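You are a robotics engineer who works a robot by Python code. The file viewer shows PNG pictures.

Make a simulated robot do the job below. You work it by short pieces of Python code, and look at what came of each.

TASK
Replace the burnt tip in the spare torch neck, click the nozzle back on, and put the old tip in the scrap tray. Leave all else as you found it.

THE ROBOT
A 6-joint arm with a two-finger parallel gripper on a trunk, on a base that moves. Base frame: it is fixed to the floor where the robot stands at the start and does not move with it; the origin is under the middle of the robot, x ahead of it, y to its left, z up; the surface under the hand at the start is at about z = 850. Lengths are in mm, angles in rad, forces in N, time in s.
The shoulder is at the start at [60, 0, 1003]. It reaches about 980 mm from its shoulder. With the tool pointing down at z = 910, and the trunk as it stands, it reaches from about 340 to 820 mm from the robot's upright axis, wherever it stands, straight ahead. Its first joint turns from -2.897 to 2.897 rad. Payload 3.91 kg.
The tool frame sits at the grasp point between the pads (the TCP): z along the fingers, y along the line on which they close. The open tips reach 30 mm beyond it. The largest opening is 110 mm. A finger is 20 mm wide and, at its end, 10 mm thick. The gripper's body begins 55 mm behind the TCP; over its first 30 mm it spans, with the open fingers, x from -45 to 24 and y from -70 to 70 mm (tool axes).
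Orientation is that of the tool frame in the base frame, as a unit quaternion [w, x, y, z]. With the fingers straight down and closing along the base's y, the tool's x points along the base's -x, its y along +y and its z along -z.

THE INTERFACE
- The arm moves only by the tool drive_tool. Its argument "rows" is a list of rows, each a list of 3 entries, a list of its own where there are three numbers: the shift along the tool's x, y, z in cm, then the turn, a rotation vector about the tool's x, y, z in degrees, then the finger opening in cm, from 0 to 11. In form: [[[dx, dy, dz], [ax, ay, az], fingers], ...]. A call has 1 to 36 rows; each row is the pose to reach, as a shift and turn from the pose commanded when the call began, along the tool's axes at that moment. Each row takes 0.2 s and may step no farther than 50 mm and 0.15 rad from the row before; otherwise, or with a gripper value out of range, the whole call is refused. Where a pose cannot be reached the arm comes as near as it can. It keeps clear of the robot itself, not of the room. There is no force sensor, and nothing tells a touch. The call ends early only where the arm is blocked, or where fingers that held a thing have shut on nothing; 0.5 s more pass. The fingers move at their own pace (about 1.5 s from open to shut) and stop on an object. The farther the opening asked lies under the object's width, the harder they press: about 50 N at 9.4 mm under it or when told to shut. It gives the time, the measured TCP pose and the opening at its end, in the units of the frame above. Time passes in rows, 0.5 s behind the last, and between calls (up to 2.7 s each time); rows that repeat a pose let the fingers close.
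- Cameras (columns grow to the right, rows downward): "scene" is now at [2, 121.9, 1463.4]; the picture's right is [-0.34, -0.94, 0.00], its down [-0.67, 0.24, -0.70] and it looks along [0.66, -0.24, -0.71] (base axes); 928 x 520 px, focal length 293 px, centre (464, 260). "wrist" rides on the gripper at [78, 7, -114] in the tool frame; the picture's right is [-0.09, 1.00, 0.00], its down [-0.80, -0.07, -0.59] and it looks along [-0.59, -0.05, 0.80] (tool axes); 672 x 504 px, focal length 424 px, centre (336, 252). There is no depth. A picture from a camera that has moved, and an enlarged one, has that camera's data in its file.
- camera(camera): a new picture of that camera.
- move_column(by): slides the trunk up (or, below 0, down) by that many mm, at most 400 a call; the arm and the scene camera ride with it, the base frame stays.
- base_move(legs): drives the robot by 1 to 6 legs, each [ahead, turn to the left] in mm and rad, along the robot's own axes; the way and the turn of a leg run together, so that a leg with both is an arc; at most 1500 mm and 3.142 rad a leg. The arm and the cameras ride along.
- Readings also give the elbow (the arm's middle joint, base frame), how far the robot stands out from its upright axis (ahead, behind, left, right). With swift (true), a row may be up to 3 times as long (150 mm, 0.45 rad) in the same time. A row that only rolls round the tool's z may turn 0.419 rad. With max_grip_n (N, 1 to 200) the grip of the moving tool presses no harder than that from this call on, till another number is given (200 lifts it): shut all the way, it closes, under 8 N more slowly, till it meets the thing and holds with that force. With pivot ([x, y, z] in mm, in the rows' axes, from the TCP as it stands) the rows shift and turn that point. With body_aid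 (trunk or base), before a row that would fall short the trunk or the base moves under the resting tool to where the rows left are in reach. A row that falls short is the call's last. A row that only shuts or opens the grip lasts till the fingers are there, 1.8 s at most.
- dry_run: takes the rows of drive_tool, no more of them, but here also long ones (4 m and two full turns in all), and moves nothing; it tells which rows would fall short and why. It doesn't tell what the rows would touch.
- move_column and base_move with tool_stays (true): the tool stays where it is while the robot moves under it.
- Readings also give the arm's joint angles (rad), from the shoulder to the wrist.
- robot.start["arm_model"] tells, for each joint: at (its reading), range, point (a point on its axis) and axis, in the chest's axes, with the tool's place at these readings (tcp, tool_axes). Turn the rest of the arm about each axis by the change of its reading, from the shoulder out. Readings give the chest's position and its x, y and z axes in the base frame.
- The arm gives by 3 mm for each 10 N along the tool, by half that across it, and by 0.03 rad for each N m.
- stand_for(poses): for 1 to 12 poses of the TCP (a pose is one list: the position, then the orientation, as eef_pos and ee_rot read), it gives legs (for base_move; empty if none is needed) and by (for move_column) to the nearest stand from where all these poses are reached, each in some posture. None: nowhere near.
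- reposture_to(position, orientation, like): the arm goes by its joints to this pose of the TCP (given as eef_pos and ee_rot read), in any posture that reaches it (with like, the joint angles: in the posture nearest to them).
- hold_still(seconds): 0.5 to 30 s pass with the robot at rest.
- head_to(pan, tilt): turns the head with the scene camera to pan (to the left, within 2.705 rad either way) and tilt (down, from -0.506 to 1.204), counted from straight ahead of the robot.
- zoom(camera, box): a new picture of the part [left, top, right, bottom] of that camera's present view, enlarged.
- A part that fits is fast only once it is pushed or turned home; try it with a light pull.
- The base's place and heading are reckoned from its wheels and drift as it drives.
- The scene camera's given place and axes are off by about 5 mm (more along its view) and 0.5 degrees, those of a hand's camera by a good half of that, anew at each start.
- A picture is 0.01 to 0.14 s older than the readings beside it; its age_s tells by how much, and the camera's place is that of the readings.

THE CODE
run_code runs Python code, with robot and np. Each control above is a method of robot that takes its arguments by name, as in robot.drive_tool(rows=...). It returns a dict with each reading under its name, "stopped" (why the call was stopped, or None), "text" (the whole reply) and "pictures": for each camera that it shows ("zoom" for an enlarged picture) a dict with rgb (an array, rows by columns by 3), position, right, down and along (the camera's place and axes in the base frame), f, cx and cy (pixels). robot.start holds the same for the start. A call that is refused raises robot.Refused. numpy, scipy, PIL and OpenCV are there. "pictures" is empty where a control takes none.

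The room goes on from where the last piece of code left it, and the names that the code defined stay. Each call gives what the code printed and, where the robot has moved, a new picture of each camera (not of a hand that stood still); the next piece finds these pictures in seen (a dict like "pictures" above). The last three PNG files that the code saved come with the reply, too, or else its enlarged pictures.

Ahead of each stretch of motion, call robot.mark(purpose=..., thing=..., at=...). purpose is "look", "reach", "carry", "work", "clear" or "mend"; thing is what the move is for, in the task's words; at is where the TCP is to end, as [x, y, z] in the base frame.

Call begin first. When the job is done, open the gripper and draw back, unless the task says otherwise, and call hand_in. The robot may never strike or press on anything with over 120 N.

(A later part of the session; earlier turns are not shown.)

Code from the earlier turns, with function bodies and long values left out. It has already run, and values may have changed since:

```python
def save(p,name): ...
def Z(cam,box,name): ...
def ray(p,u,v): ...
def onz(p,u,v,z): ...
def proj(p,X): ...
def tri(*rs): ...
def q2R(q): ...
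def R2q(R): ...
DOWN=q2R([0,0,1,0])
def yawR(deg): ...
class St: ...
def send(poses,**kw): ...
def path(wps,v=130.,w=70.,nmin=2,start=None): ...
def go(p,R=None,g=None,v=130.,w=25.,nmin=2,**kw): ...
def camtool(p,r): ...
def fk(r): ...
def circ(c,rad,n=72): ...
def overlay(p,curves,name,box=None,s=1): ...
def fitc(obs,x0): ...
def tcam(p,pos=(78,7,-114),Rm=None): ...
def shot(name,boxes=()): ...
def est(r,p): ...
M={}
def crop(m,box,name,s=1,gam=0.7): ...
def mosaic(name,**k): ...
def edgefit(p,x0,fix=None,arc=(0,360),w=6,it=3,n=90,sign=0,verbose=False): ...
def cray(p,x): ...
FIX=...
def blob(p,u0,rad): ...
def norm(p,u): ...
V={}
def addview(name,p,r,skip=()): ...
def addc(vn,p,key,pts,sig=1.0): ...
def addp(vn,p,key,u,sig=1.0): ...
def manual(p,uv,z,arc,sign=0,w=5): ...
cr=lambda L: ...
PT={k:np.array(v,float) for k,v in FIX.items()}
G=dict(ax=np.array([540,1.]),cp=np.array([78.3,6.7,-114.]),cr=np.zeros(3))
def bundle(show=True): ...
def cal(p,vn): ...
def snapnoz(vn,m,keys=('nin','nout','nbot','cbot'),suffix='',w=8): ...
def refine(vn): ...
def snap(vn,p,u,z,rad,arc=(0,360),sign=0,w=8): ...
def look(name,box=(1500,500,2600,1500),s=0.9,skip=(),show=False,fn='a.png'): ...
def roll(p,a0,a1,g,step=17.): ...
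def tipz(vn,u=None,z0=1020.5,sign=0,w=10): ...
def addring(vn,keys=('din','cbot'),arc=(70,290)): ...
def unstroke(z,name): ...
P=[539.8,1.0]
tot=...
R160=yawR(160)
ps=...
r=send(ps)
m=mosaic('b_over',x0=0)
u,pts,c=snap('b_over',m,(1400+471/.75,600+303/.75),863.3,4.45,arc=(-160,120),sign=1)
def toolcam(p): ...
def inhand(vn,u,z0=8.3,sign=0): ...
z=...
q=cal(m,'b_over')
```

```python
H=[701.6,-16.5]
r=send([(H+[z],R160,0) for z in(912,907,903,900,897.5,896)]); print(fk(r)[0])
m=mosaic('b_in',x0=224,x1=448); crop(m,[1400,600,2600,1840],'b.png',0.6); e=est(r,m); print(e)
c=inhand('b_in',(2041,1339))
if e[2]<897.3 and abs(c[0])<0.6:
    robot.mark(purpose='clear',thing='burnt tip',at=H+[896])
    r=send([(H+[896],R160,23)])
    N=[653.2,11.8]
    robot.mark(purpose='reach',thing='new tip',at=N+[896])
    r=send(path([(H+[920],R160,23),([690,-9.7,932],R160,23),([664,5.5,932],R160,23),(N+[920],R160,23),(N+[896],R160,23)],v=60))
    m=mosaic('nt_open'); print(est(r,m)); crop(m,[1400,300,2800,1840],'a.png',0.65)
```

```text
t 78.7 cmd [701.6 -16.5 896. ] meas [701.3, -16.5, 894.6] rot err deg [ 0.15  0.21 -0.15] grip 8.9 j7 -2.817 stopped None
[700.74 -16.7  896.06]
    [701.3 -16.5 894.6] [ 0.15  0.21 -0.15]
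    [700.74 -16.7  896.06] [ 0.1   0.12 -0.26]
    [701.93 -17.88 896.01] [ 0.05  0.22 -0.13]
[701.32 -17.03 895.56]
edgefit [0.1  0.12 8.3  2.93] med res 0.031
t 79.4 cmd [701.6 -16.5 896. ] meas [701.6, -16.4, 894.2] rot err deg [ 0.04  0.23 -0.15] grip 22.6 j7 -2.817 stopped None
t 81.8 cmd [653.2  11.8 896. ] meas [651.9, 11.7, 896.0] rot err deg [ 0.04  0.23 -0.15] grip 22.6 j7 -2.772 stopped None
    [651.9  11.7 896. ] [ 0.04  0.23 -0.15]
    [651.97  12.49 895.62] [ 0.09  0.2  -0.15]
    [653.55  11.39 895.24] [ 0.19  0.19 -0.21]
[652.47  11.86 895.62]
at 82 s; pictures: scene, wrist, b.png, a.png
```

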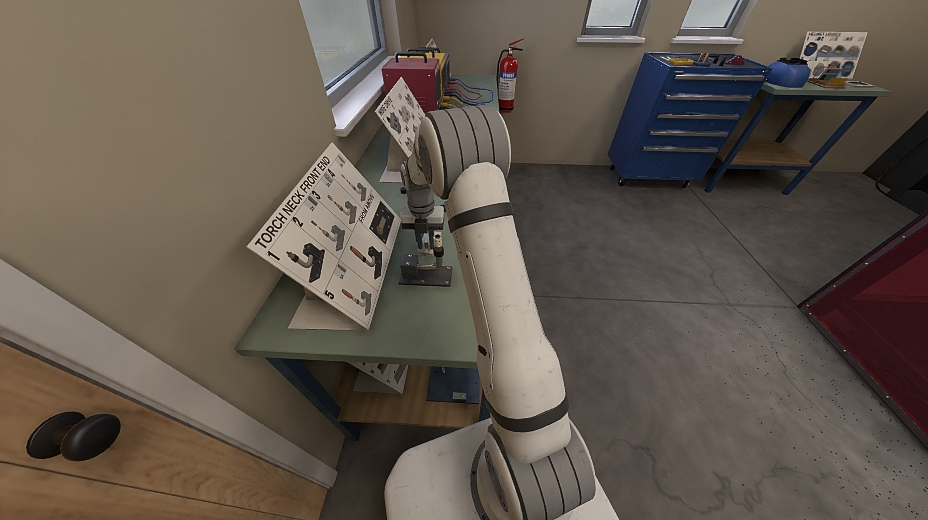

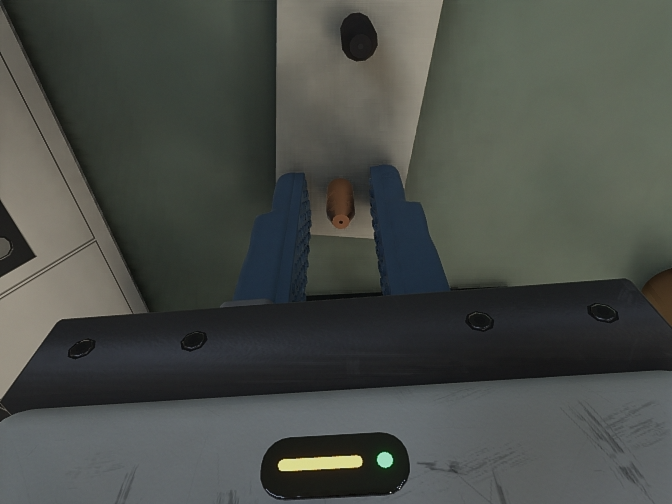

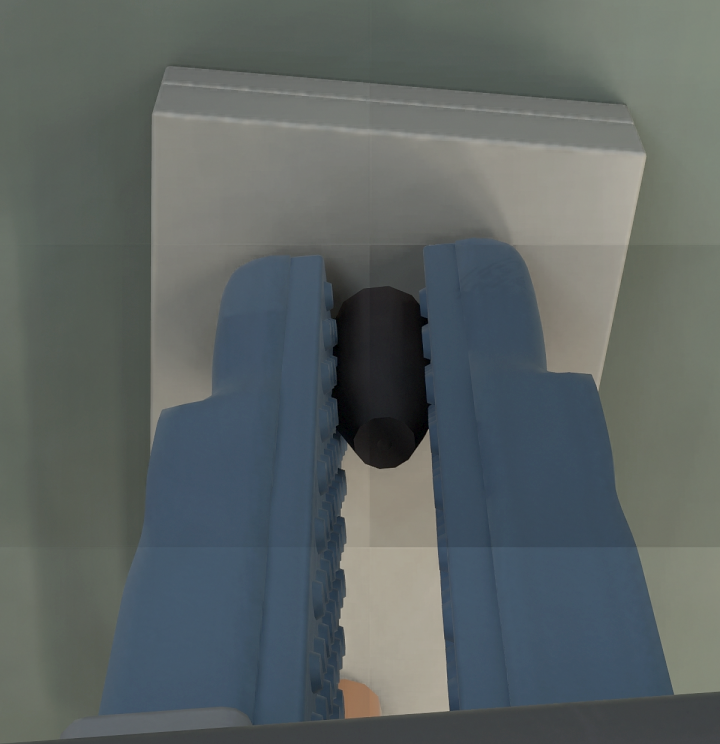

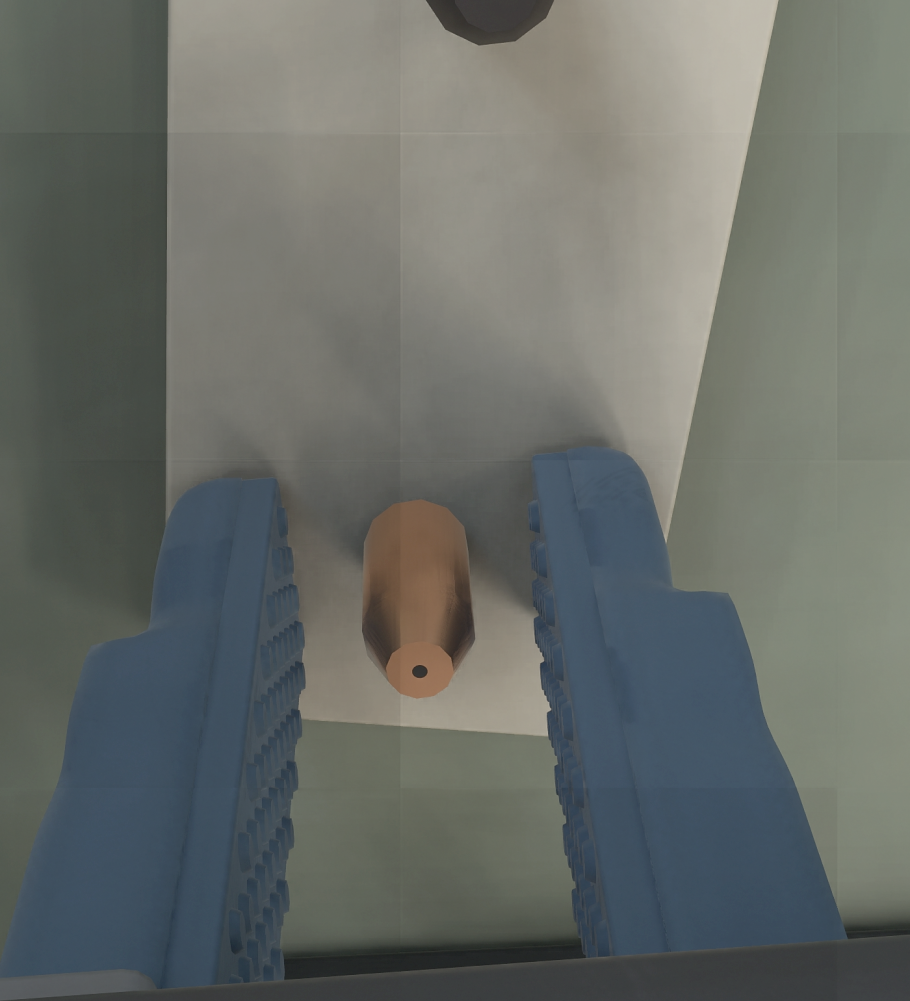

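```python
addview('nt_open',m,m['r'],skip=tuple(FIX))
u,pts,c=snap('nt_open',m,(1400+420/.65,300+670/.65),886.4,2.95); addp('nt_open',m,'newtip',u,.7)
bundle(False); Xt=V['nt_open']['R'].inv().apply(PT['newtip']-V['nt_open']['p']); print('newtip',PT['newtip'],'in tool',Xt)
u2,pts,c=snap('nt_open',m,(2160,272),886.5,2.95); print('old tip parked',c)
dw=R160.apply([Xt[0],Xt[1],0]); N=[N[0]+dw[0],N[1]+dw[1]]; print(N)
r=send([(N+[896],R160,16),(N+[896],R160,0)])
m=mosaic('nt_grip',x0=224,x1=448); c=inhand('nt_grip',u,z0=Xt[2]); crop(m,[1400,600,2600,1840],'b.png',0.6)
assert 7.5<r['grip_width']<10.5
robot.mark(purpose='carry',thing='new tip',at=[539.3,0.8,1035])
P=[539.9,1.1]
r=send(path([(N+[912],R160,0),([648,11.3,975],R160,0),([612,8,1045],R160,0),([560,3,1062],R160,0),(P+[1052],R160,0),(P+[1043],R160,0)],v=90))
m=look('nt_over'); c=inhand('nt_over',u,z0=Xt[2])
```

```text
nt_open []
edgefit [652.18  11.43 886.4    2.97] med res 0.027
newtip [652.4   11.57 886.66] in tool [0.17 0.42 8.97]
edgefit [700.62 -16.62 886.5    2.96] med res 0.026
old tip parked [700.62 -16.62 886.5    2.96]
[np.float64(653.2197158474869), np.float64(11.348302107382388)]
t 82.8 cmd [653.22  11.35 896.  ] meas [652.2, 11.7, 896.4] rot err deg [ 0.04  0.23 -0.15] grip 9.0 j7 -2.772 stopped None
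edgefit [-0.    0.05  8.97  2.96] med res 0.03
t 86.0 cmd [ 539.9    1.1 1043. ] meas [539.4, 0.2, 1041.6] rot err deg [ 0.06  0.34 -0.15] grip 9.0 j7 -2.789 stopped None
nt_over ['screwA', 'screwB', 'pl1', 'pl2', 'pl3', 'pl4']
nt_over TCP [ 539.45    0.64 1042.19] rot [ 0.08  0.26 -0.23] axis [539.3    0.79]
edgefit [-0.01  0.06  8.97  2.96] med res 0.032
at 86 s; pictures: scene, wrist, b.png, a.png
```

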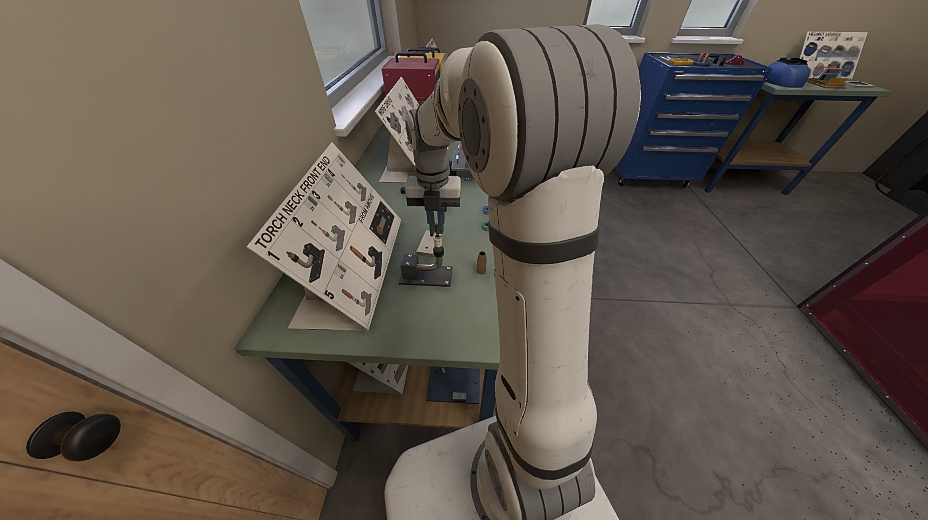

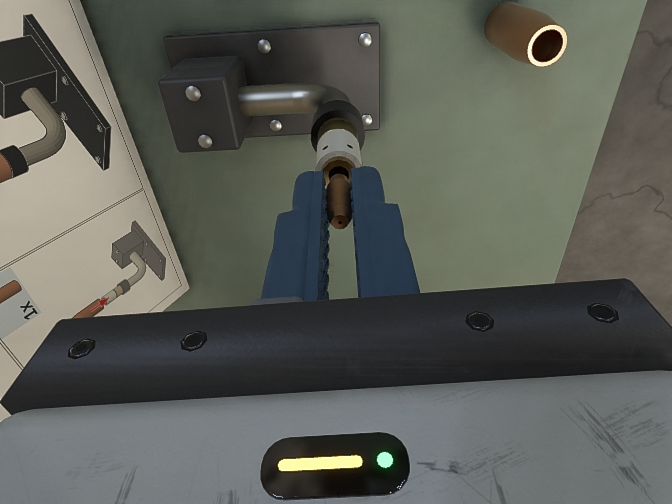

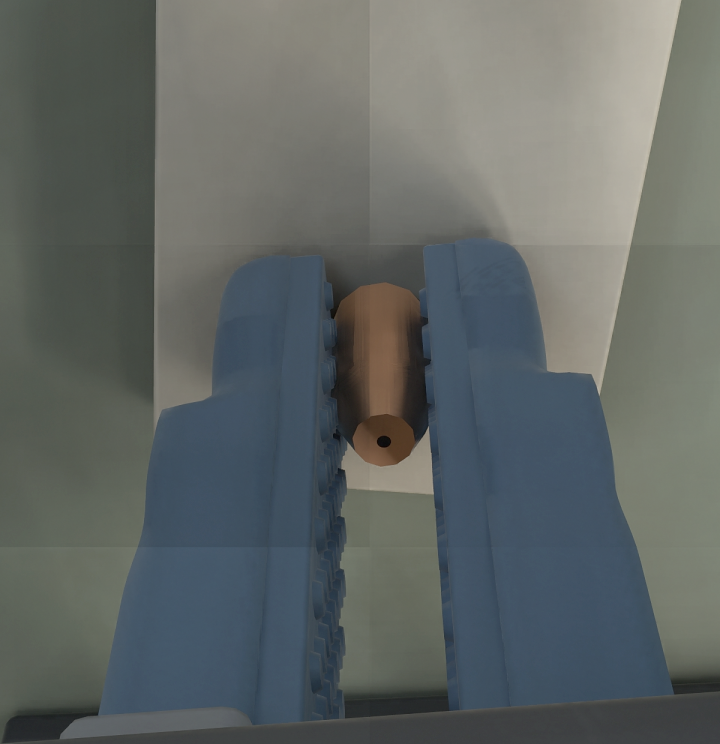

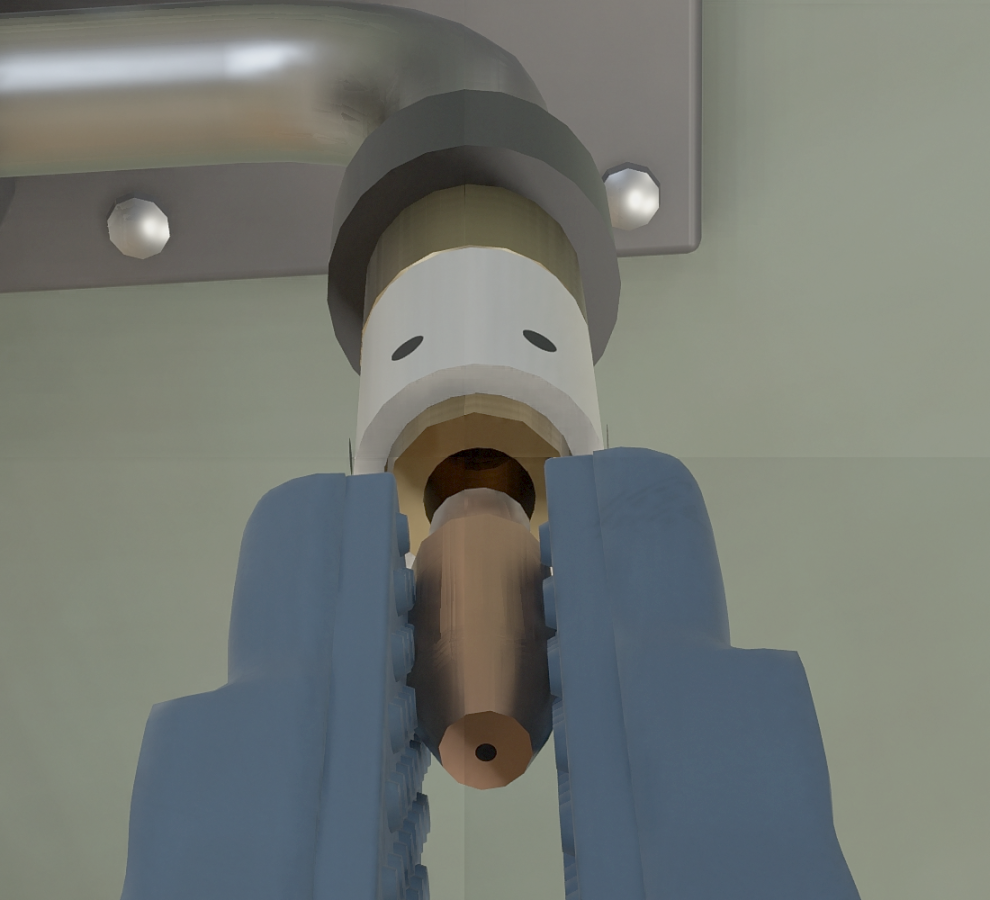

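```python
r=send([(P+[z],R160,0) for z in(1040.5,1038,1036,1034.5,1033.5)])
m=look('s_0',fn='b.png'); X=tipz('s_0',(2040,1334),z0=1025); print(inhand('s_0',(2040,1334),z0=8.97))
if X[2]<1026.8:
    robot.mark(purpose='work',thing='new tip',at=P+[1033])
    r=send([(P+[1032.7],yawR(155),0)]+roll(P+[1032.7],155,-160,0,step=16))
    m=look('s_320'); X=tipz('s_320',(2040,1334),z0=1024); print(inhand('s_320',(2040,1334),z0=8.97))
```

```text
t 87.2 cmd [ 539.9    1.1 1033.5] meas [540.4, 1.0, 1034.3] rot err deg [ 0.04  0.23 -0.15] grip 9.0 j7 -2.789 stopped None
s_0 ['screwA', 'screwB', 'pl1', 'pl2', 'pl3', 'pl4']
s_0 TCP [ 539.13    0.83 1033.99] rot [ 0.05  0.23 -0.2 ] axis [539.3    0.82]
s_0 tip top [ 539.25    0.69 1025.24] r 2.96 phase(mod30) 27.8 px [2040.11 1333.4 ]
edgefit [0.06 0.08 8.97 2.95] med res 0.028
[0.06 0.08 8.97 2.95]
t 91.8 cmd [ 539.9    1.1 1032.7] meas [538.1, 1.0, 1033.0] rot err deg [ 0.11  0.02 -0.3 ] grip 9.0 j7 2.796 stopped None
s_320 ['screwB', 'pl1', 'pl3']
s_320 TCP [ 539.02    0.57 1033.01] rot [ 0.11  0.01 -0.17] axis [539.32   0.83]
s_320 tip top [ 539.38    0.63 1024.42] r 2.96 phase(mod30) 10.2 px [2039.76 1332.59]
edgefit [0.11 0.07 8.97 2.96] med res 0.028
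[0.11 0.07 8.97 2.96]
at 92 s; pictures: scene, wrist, b.png, a.png
```

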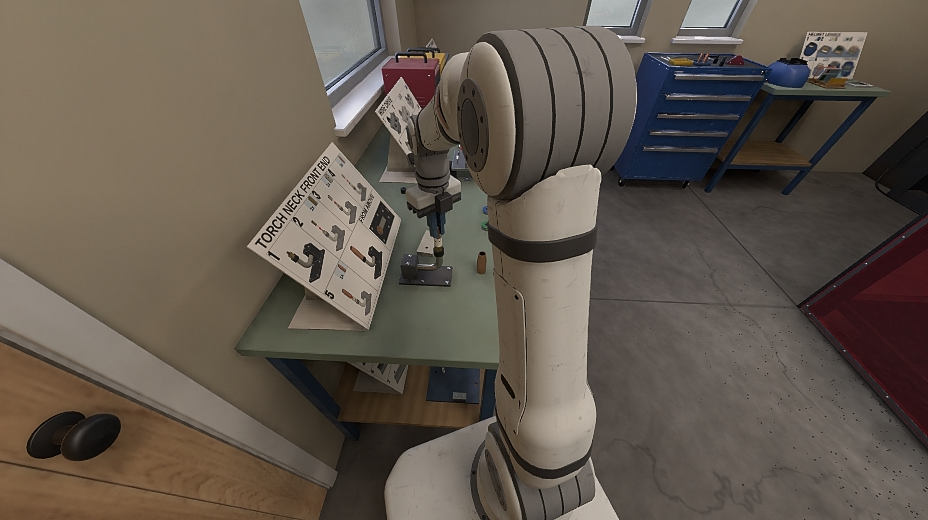

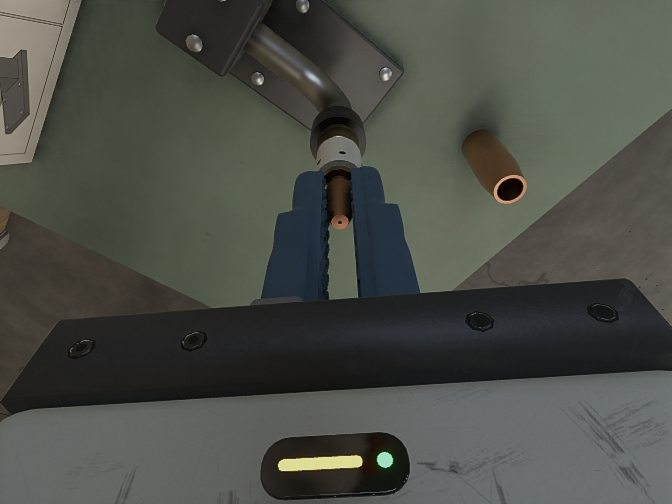

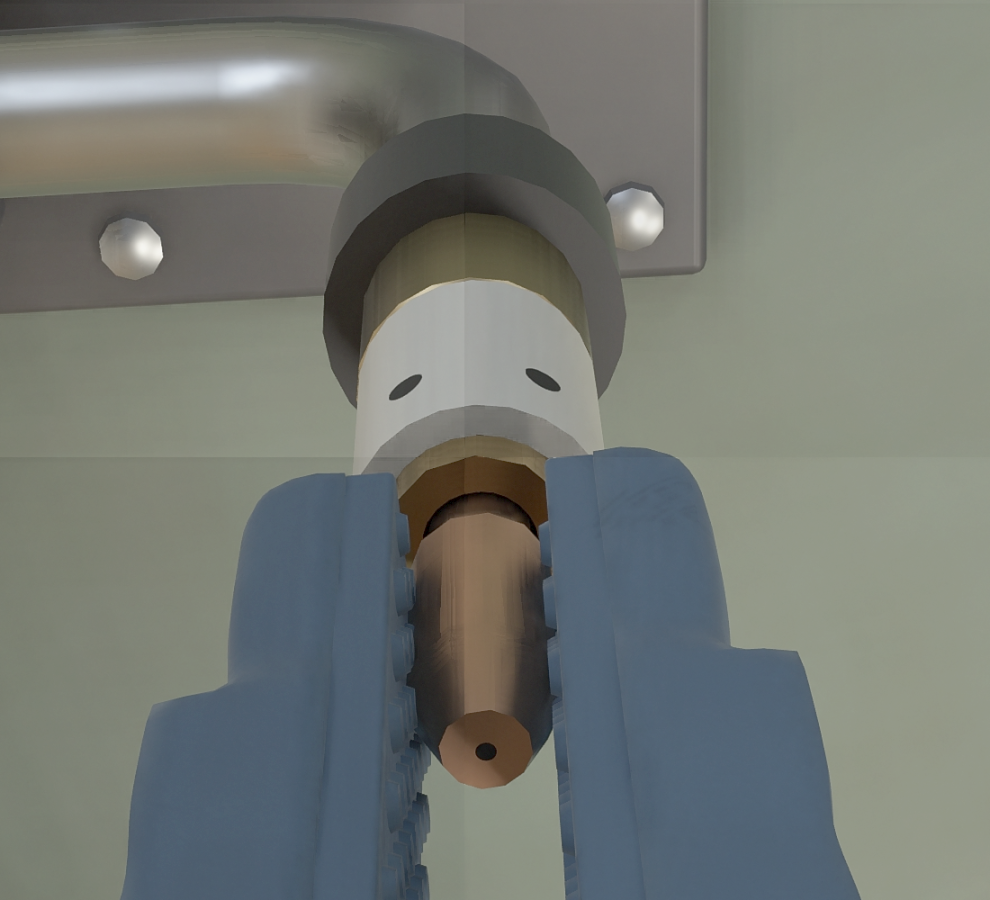

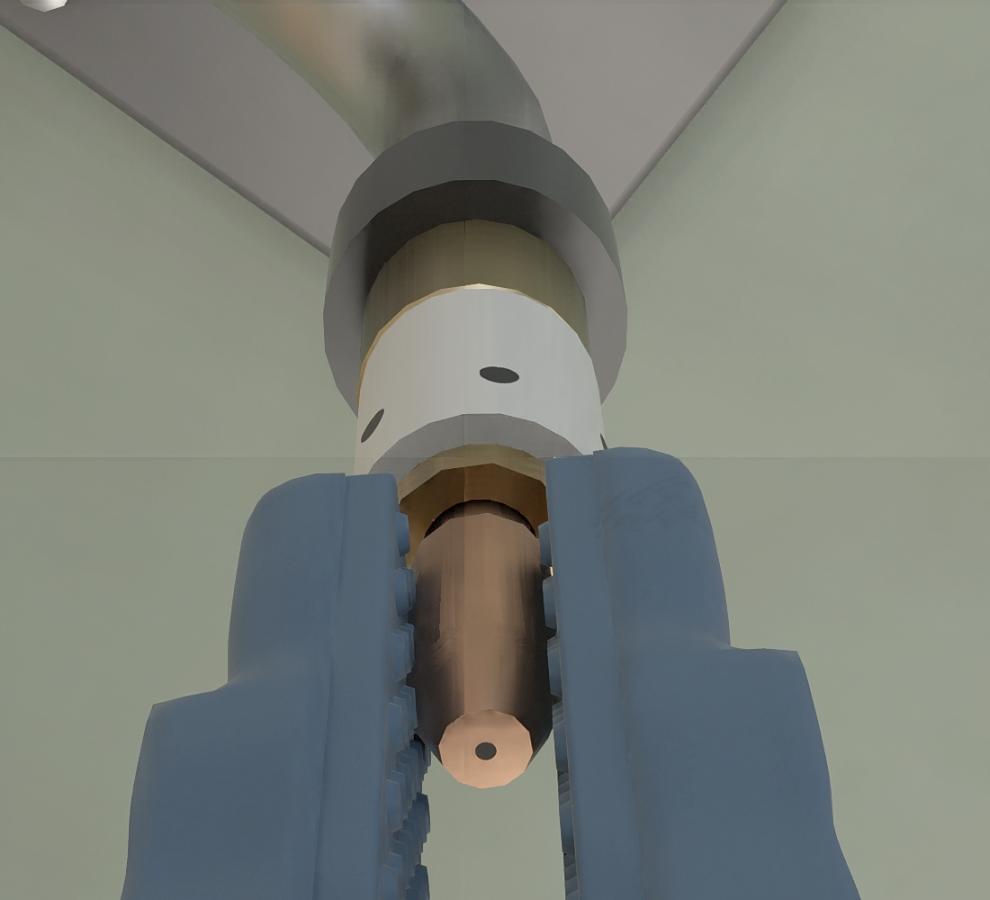

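```python
Rm160=yawR(-160)
r=send([(P+[1035],Rm160,0),(P+[1036.5],Rm160,0)])
m=look('s_320p',fn='b.png')
def instroke(zprev,z,name,a1=-160,dz=1.6):
    robot.mark(purpose='reach',thing='new tip',at=P+[z])
    r=send([(P+[zprev],Rm160,0),(P+[zprev],Rm160,20)]+roll(P+[z],-160,160,20,step=18)+[(P+[z],R160,0)])
    look(name+'a',fn='b.png'); tipz(name+'a',(2040,1334),z0=z-9)
    robot.mark(purpose='work',thing='new tip',at=P+[z-1.2])
    r=send([(P+[z-dz],yawR(155),0)]+roll(P+[z-dz],155,a1,0,step=17))
    m=look(name); return tipz(name,(2040,1334),z0=z-10)
if V['s_320p']['p'][2]<1034.3:
    X=instroke(1033.3,1033.2,'s_640')
    X=instroke(1032,1032,'s_960')
```

```text
t 92.2 cmd [ 539.9    1.1 1036.5] meas [538.2, 1.1, 1033.0] rot err deg [ 0.09  0.13 -0.3 ] grip 9.0 j7 2.798 stopped None
s_320p ['screwB', 'pl1', 'pl3']
s_320p TCP [ 539.24    0.69 1032.93] rot [ 0.07  0.15 -0.31] axis [539.3    0.83]
t 97.5 cmd [ 539.9    1.1 1033.2] meas [539.1, 1.2, 1033.6] rot err deg [ 0.13  0.09 -0.04] grip 9.0 j7 -2.793 stopped None
s_640a ['screwA', 'screwB', 'pl1', 'pl2', 'pl3', 'pl4']
s_640a TCP [ 539.14    0.81 1034.16] rot [0.09 0.09 0.04] axis [539.31   0.84]
s_640a tip top [ 539.26    0.73 1023.89] r 2.96 phase(mod30) 10.4 px [2038.85 1319.75]
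t 102.0 cmd [ 539.9    1.1 1031.6] meas [540.3, 0.5, 1033.9] rot err deg [0.11 0.02 0.04] grip 9.0 j7 2.791 stopped None
s_640 ['screwB', 'pl1', 'pl3']
s_640 TCP [ 539.11    0.55 1033.27] rot [0.11 0.02 0.19] axis [539.32   0.85]
s_640 tip top [ 539.39    0.6  1023.17] r 2.96 phase(mod30) 20.0 px [2039.25 1319.6 ]
t 107.5 cmd [ 539.9    1.1 1032. ] meas [539.5, 0.9, 1031.3] rot err deg [-0.21  0.15 -0.15] grip 8.7 j7 -2.786 stopped None
s_960a ['screwA', 'screwB', 'pl1', 'pl2', 'pl3', 'pl4']
s_960a TCP [ 539.18    0.92 1031.77] rot [-0.16  0.17 -0.17] axis [539.32   0.85]
s_960a tip top [ 539.27    0.72 1022.84] r 2.96 phase(mod30) 21.3 px [2040.62 1331.88]
t 111.9 cmd [ 539.9    1.1 1030.4] meas [539.4, 1.6, 1031.1] rot err deg [ 0.11  0.02 -0.19] grip 8.7 j7 2.796 stopped None
s_960 ['screwB', 'pl1', 'pl3']
s_960 TCP [ 539.1     0.77 1030.7 ] rot [-0.02  0.13  0.08] axis [539.32   0.86]
s_960 tip top [ 539.34    0.77 1021.92] r 2.96 phase(mod30) 29.0 px [2039.92 1332.09]
at 112 s; pictures: scene, wrist, b.png, a.png
```

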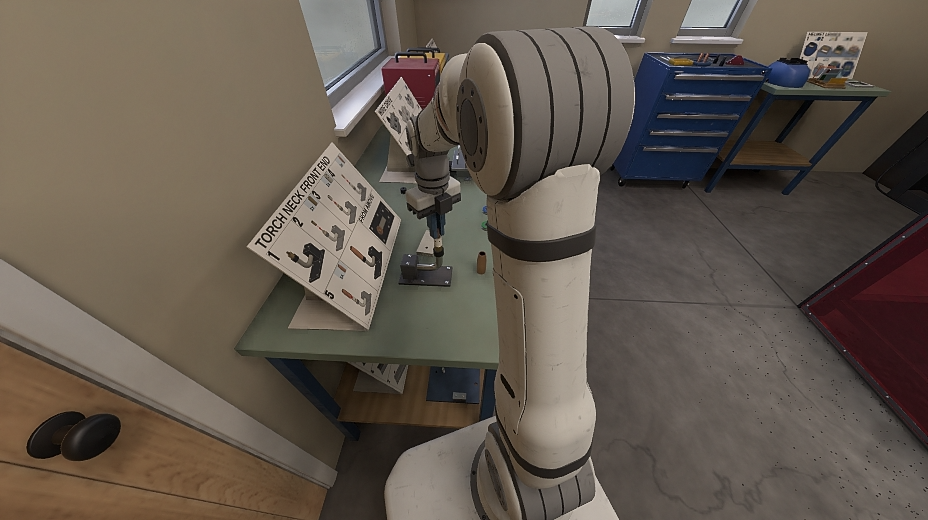

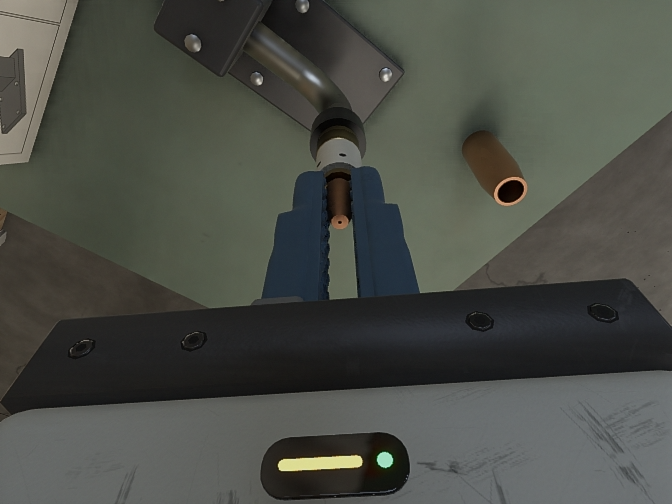

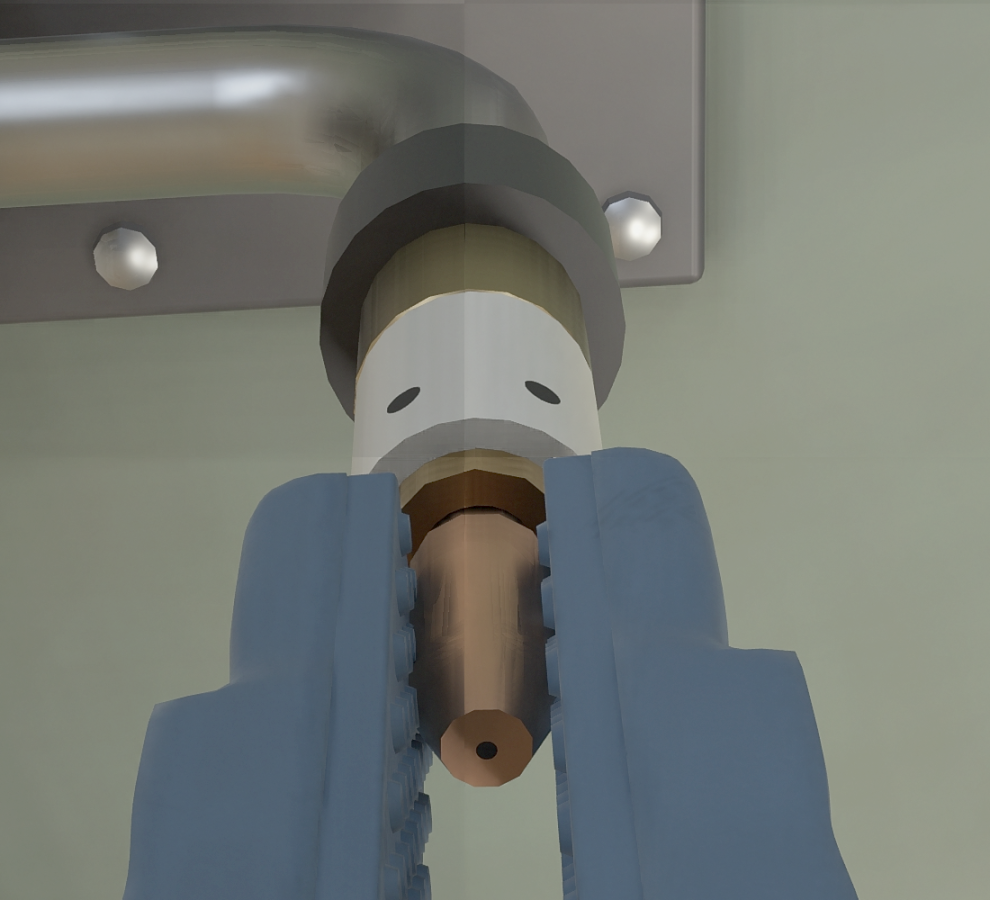

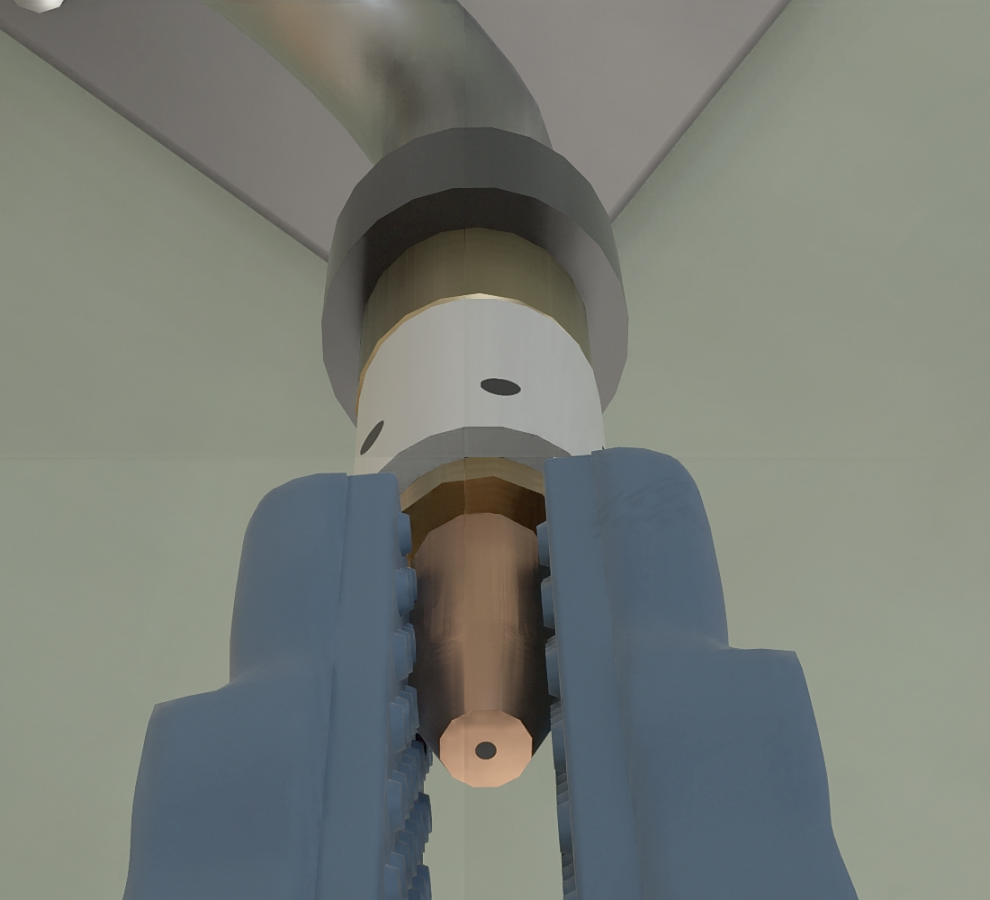

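```python
X=instroke(1030.8,1030.8,'s_1280')
for vn,z in(('t_open',1019.8),('t_grip',1019.8),('t_160',1020),('t_m160',1020.3),('t_480',1021.3),('t_800',1022.7),('t_1120',1023.9),('t_1440',1025)): tipz(vn,z0=z)
X=instroke(1029.8,1029.8,'s_1480',a1=-40,dz=1.2)
```

```text
t 117.3 cmd [ 539.9    1.1 1030.8] meas [539.7, 1.4, 1031.0] rot err deg [ 0.27  0.19 -0.15] grip 8.7 j7 -2.791 stopped None
s_1280a ['screwA', 'screwB', 'pl1', 'pl2', 'pl3', 'pl4']
s_1280a TCP [ 539.48    0.8  1030.54] rot [ 0.19  0.14 -0.19] axis [539.32   0.87]
s_1280a tip top [ 539.3     0.82 1021.8 ] r 2.96 phase(mod30) 28.8 px [2039.9  1338.24]
t 121.7 cmd [ 539.9    1.1 1029.2] meas [539.7, 0.5, 1029.8] rot err deg [ 0.23  0.04 -0.19] grip 8.7 j7 2.794 stopped None
s_1280 ['screwB', 'pl1', 'pl3']
s_1280 TCP [ 539.39    0.79 1029.59] rot [ 0.15  0.11 -0.06] axis [539.32   0.86]
s_1280 tip top [ 539.35    0.74 1020.96] r 2.96 phase(mod30) 10.7 px [2039.76 1337.83]
t_open tip top [ 539.32    0.98 1019.98] r 2.96 phase(mod30) 9.5 px [2050.92 1343.37]
t_grip tip top [ 539.32    0.96 1020.  ] r 2.97 phase(mod30) 9.0 px [2038.68 1330.89]
t_160 tip top [ 539.31    0.83 1020.25] r 2.98 phase(mod30) 17.9 px [2038.4  1320.67]
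t_m160 tip top [ 539.32    0.83 1020.86] r 2.96 phase(mod30) 16.6 px [2027.27 1330.34]
t_480 tip top [ 539.31    0.84 1021.83] r 2.97 phase(mod30) 6.3 px [2040.01 1323.22]
t_800 tip top [ 539.33    0.88 1022.94] r 2.96 phase(mod30) 25.0 px [2040.45 1336.98]
t_1120 tip top [ 539.3     0.81 1024.16] r 2.96 phase(mod30) 18.6 px [2039.33 1329.65]
t_1440 tip top [ 539.3     0.82 1025.16] r 2.96 phase(mod30) 5.1 px [2040.74 1342.6 ]
t 126.9 cmd [ 539.9    1.1 1029.8] meas [541.2, 0.1, 1029.6] rot err deg [ 0.13  0.09 -0.15] grip 8.7 j7 -2.791 stopped None
s_1480a ['screwA', 'screwB', 'pl1', 'pl2', 'pl3', 'pl4']
s_1480a TCP [ 539.83    0.59 1030.19] rot [ 0.05  0.26 -0.14] axis [539.33   0.86]
s_1480a tip top [ 539.25    0.67 1020.75] r 2.96 phase(mod30) 10.0 px [2041.18 1337.23]
t 129.9 cmd [ 539.9    1.1 1028.6] meas [539.4, 0.3, 1029.0] rot err deg [-0.23 -0.28  0.01] grip 8.7 j7 0.703 stopped None
s_1480 ['screwA', 'screwB', 'pl1', 'pl2', 'pl4']
s_1480 TCP [ 539.58    0.56 1029.45] rot [-0.19 -0.22  0.28] axis [539.32   0.85]
s_1480 tip top [ 539.33    0.87 1019.78] r 2.96 phase(mod30) 0.2 px [2039.17 1321.27]
at 130 s; pictures: scene, wrist, b.png, a.png
```

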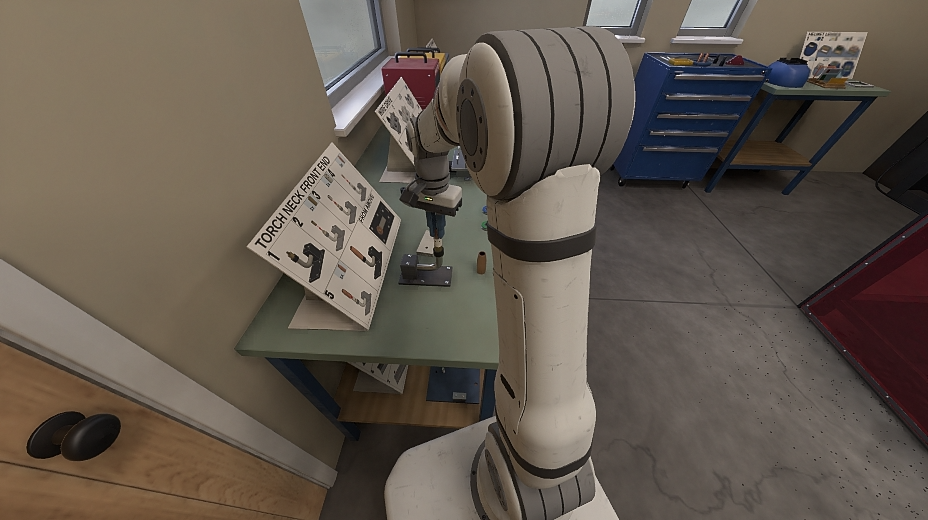

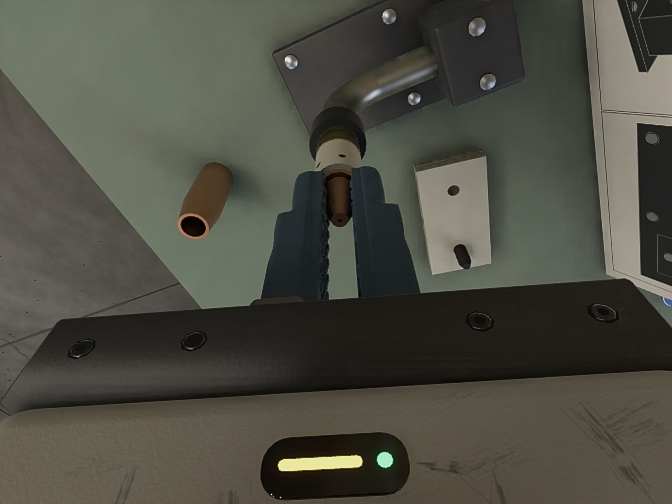

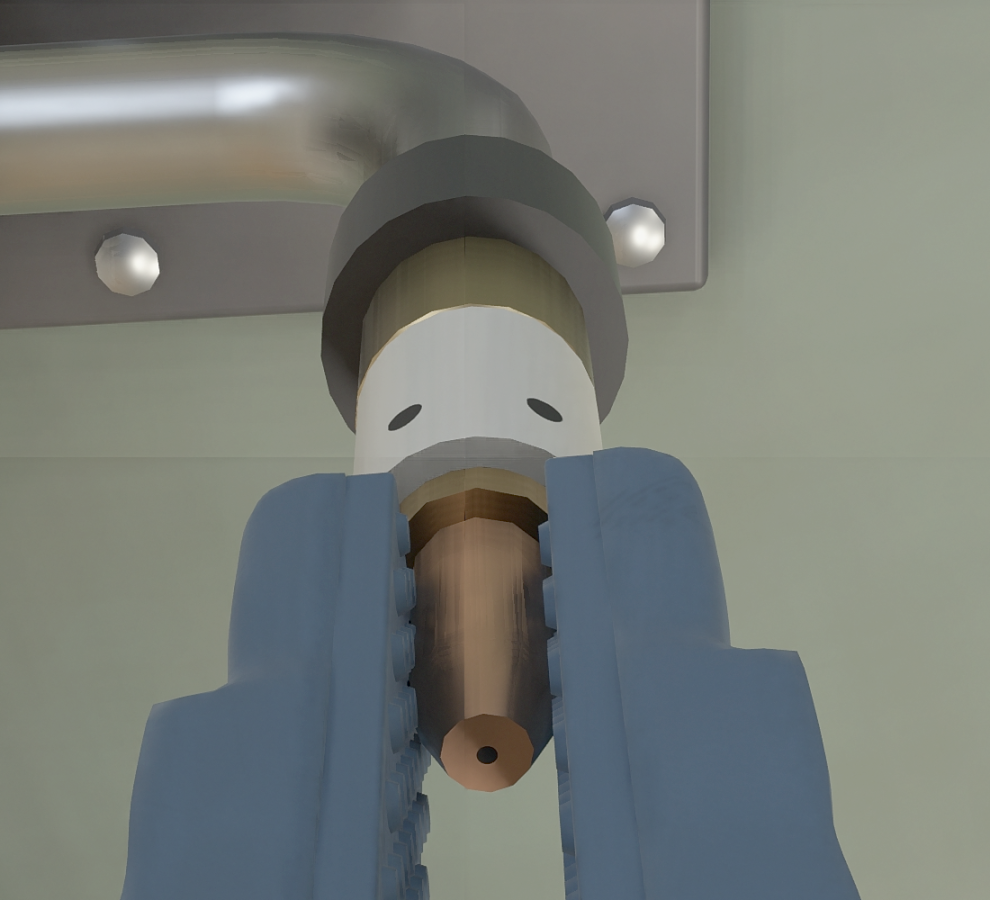

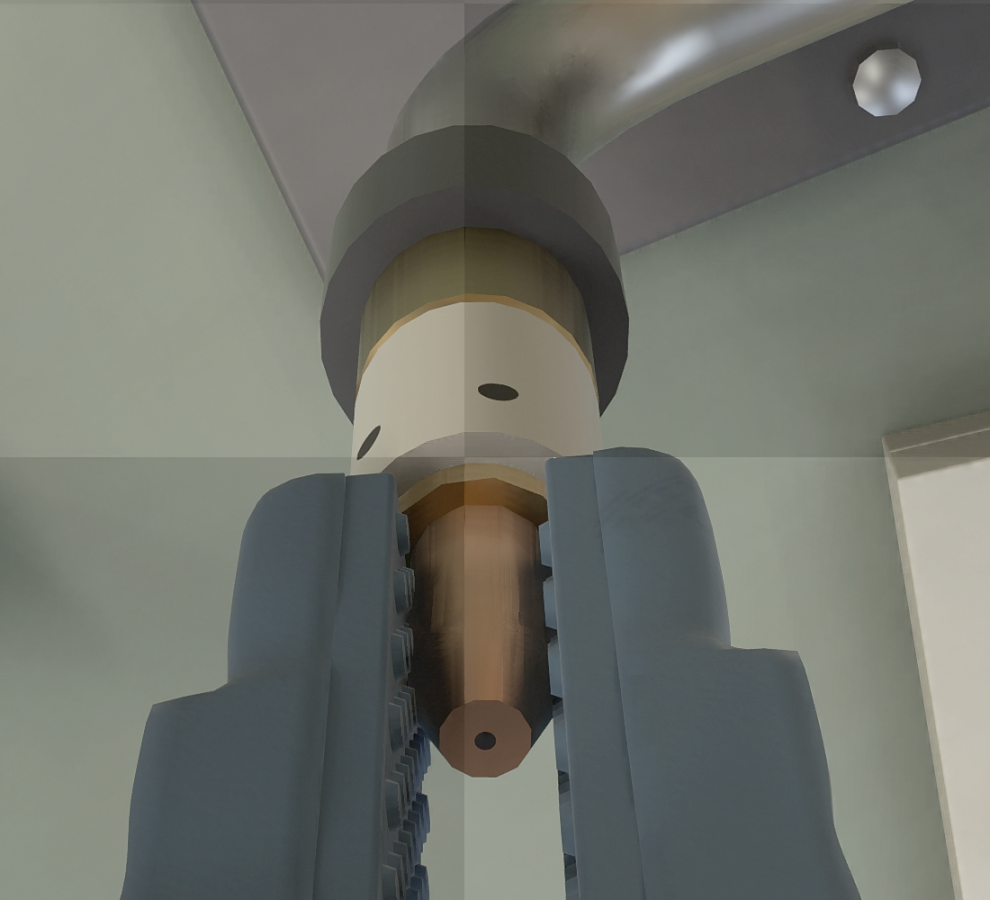

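```python
robot.mark(purpose='work',thing='new tip',at=P+[1029])
r=send(roll(P+[1028.6],-40,-57,0,step=5))
m=look('s_end'); tipz('s_end',(2040,1324),z0=1019.8)
```

```text
t 131.0 cmd [ 539.9    1.1 1028.6] meas [539.4, 0.1, 1029.0] rot err deg [-0.05 -0.1   0.03] grip 8.7 j7 0.995 stopped None
s_end ['screwA', 'pl2', 'pl4']
s_end TCP [ 539.39    0.45 1029.37] rot [-0.12 -0.11  0.19] axis [539.3    0.87]
s_end tip top [ 539.23    0.83 1019.67] r 2.97 phase(mod30) 28.6 px [2039.04 1321.  ]
at 131 s; pictures: scene, wrist, a.png
```

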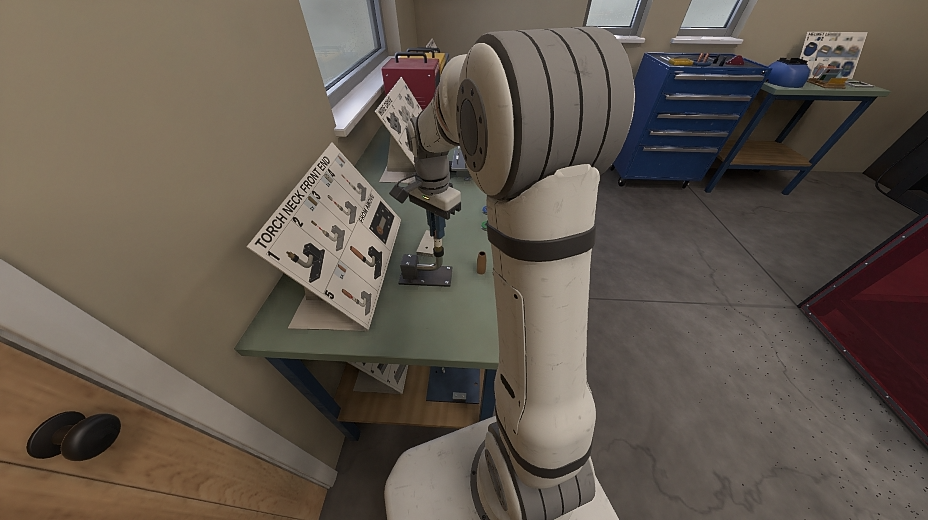

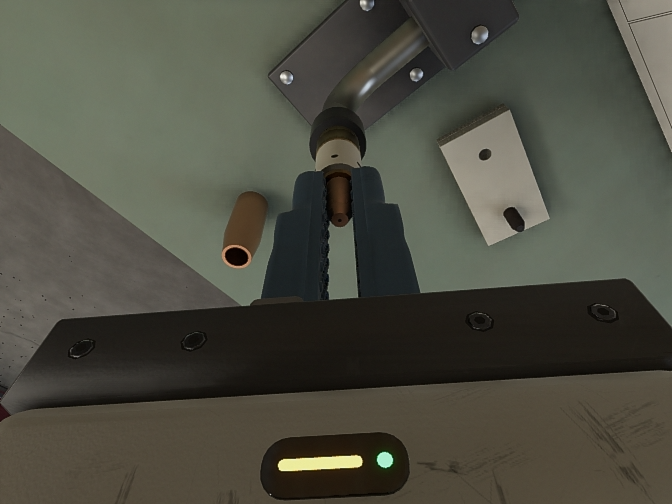

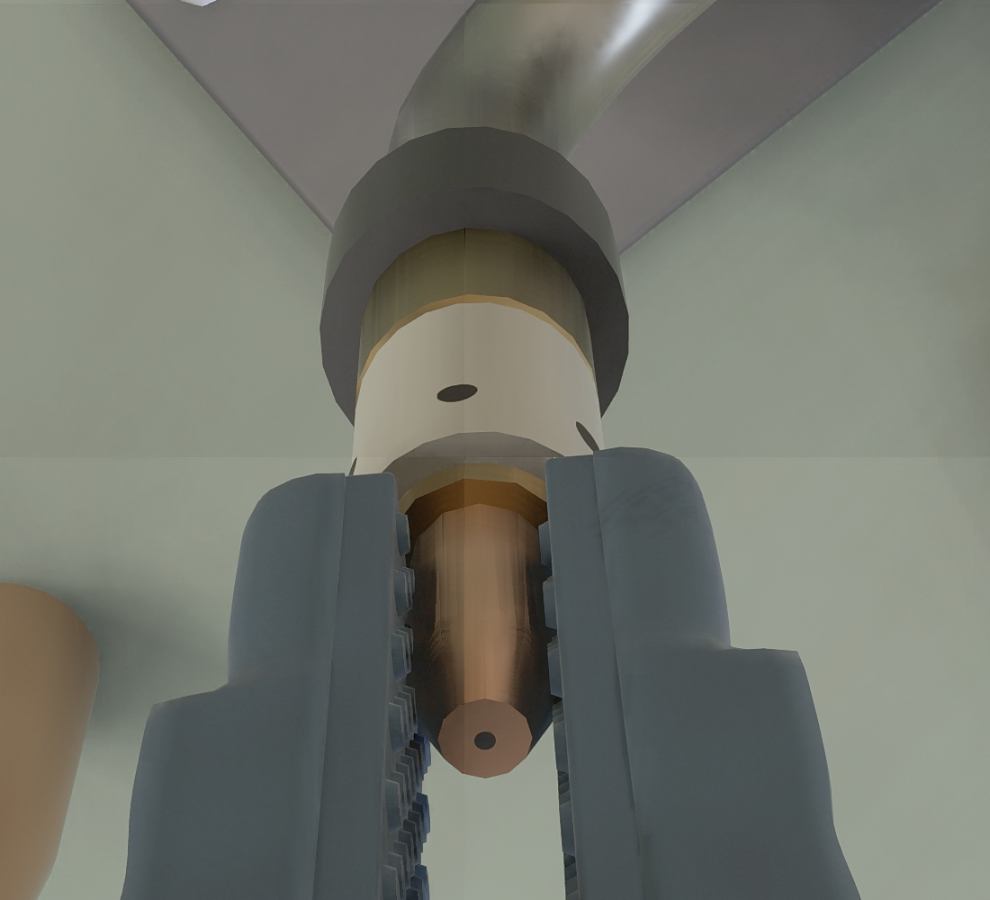

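```python
rs=[]
for vn in('n_rel','s_1480a','s_1480','s_1280'):
    q=cal(M[vn],vn); c,_=edgefit(q,[524.2,-112.7,917,7.93],sign=1,w=9,verbose=True); rs.append(cray(q,c))
Xn,e=tri(*rs); print('nozzle top',Xn,e)
robot.mark(purpose='clear',thing='new tip',at=P+[1062])
r=send([(P+[1029.2],yawR(-57),24)])
m=look('s_rel',fn='b.png'); tipz('s_rel',z0=1019.8)
Q=[float(Xn[0])+0.2,float(Xn[1])+0.7]
robot.mark(purpose='reach',thing='nozzle',at=Q+[895])
r=send(path([(P+[1058],yawR(-55),30),([535,-40,1066],yawR(-32),40),([Q[0]+1,Q[1]+6,1015],yawR(-4),46),(Q+[950],DOWN,46),(Q+[895.3],DOWN,42)],v=95,w=30))
m=look('n2_open',box=(1500,640,2600,1840),s=0.8)
print('nozzle in tool',V['n2_open']['R'].inv().apply(Xn-V['n2_open']['p']))
print(edgefit(cal(m,'n2_open'),np.r_[Xn,7.93],sign=1,w=12)[0])
```

```text
edgefit [ 524.12 -112.49  917.      7.98] med res 0.013
edgefit [ 523.35 -112.72  917.      7.94] med res 0.014
edgefit [ 523.65 -112.97  917.      7.94] med res 0.026
edgefit [ 523.24 -112.93  917.      7.93] med res 0.023
nozzle top [ 523.55 -112.48  917.67] [0.02, 0.06, 0.03, 0.05]
t 131.8 cmd [ 539.9    1.1 1029.2] meas [539.4, 0.1, 1028.6] rot err deg [-0.05 -0.1   0.03] grip 24.0 j7 0.997 stopped None
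s_rel ['screwA', 'pl2', 'pl4']
s_rel TCP [ 539.45    0.41 1029.  ] rot [-0.11 -0.15 -0.  ] axis [539.29   0.88]
s_rel tip top [ 539.31    0.89 1019.83] r 2.96 phase(mod30) 29.0 px [2040.02 1324.66]
Traceback (most recent call last):
  File "code39", line 11, in <module>
    r=send(path([(P+[1058],yawR(-55),30),([535,-40,1066],yawR(-32),40),([Q[0]+1,Q[1]+6,1015],yawR(-4),46),(Q+[950],DOWN,46),(Q+[895.3],DOWN,42)],v=95,w=30))
  File "code5", line 17, in send
    r=robot.drive_tool(rows=rows,**kw)
Refused: row 8 steps farther than a row can; nothing moved
at 132 s; pictures: scene, wrist, b.png
```

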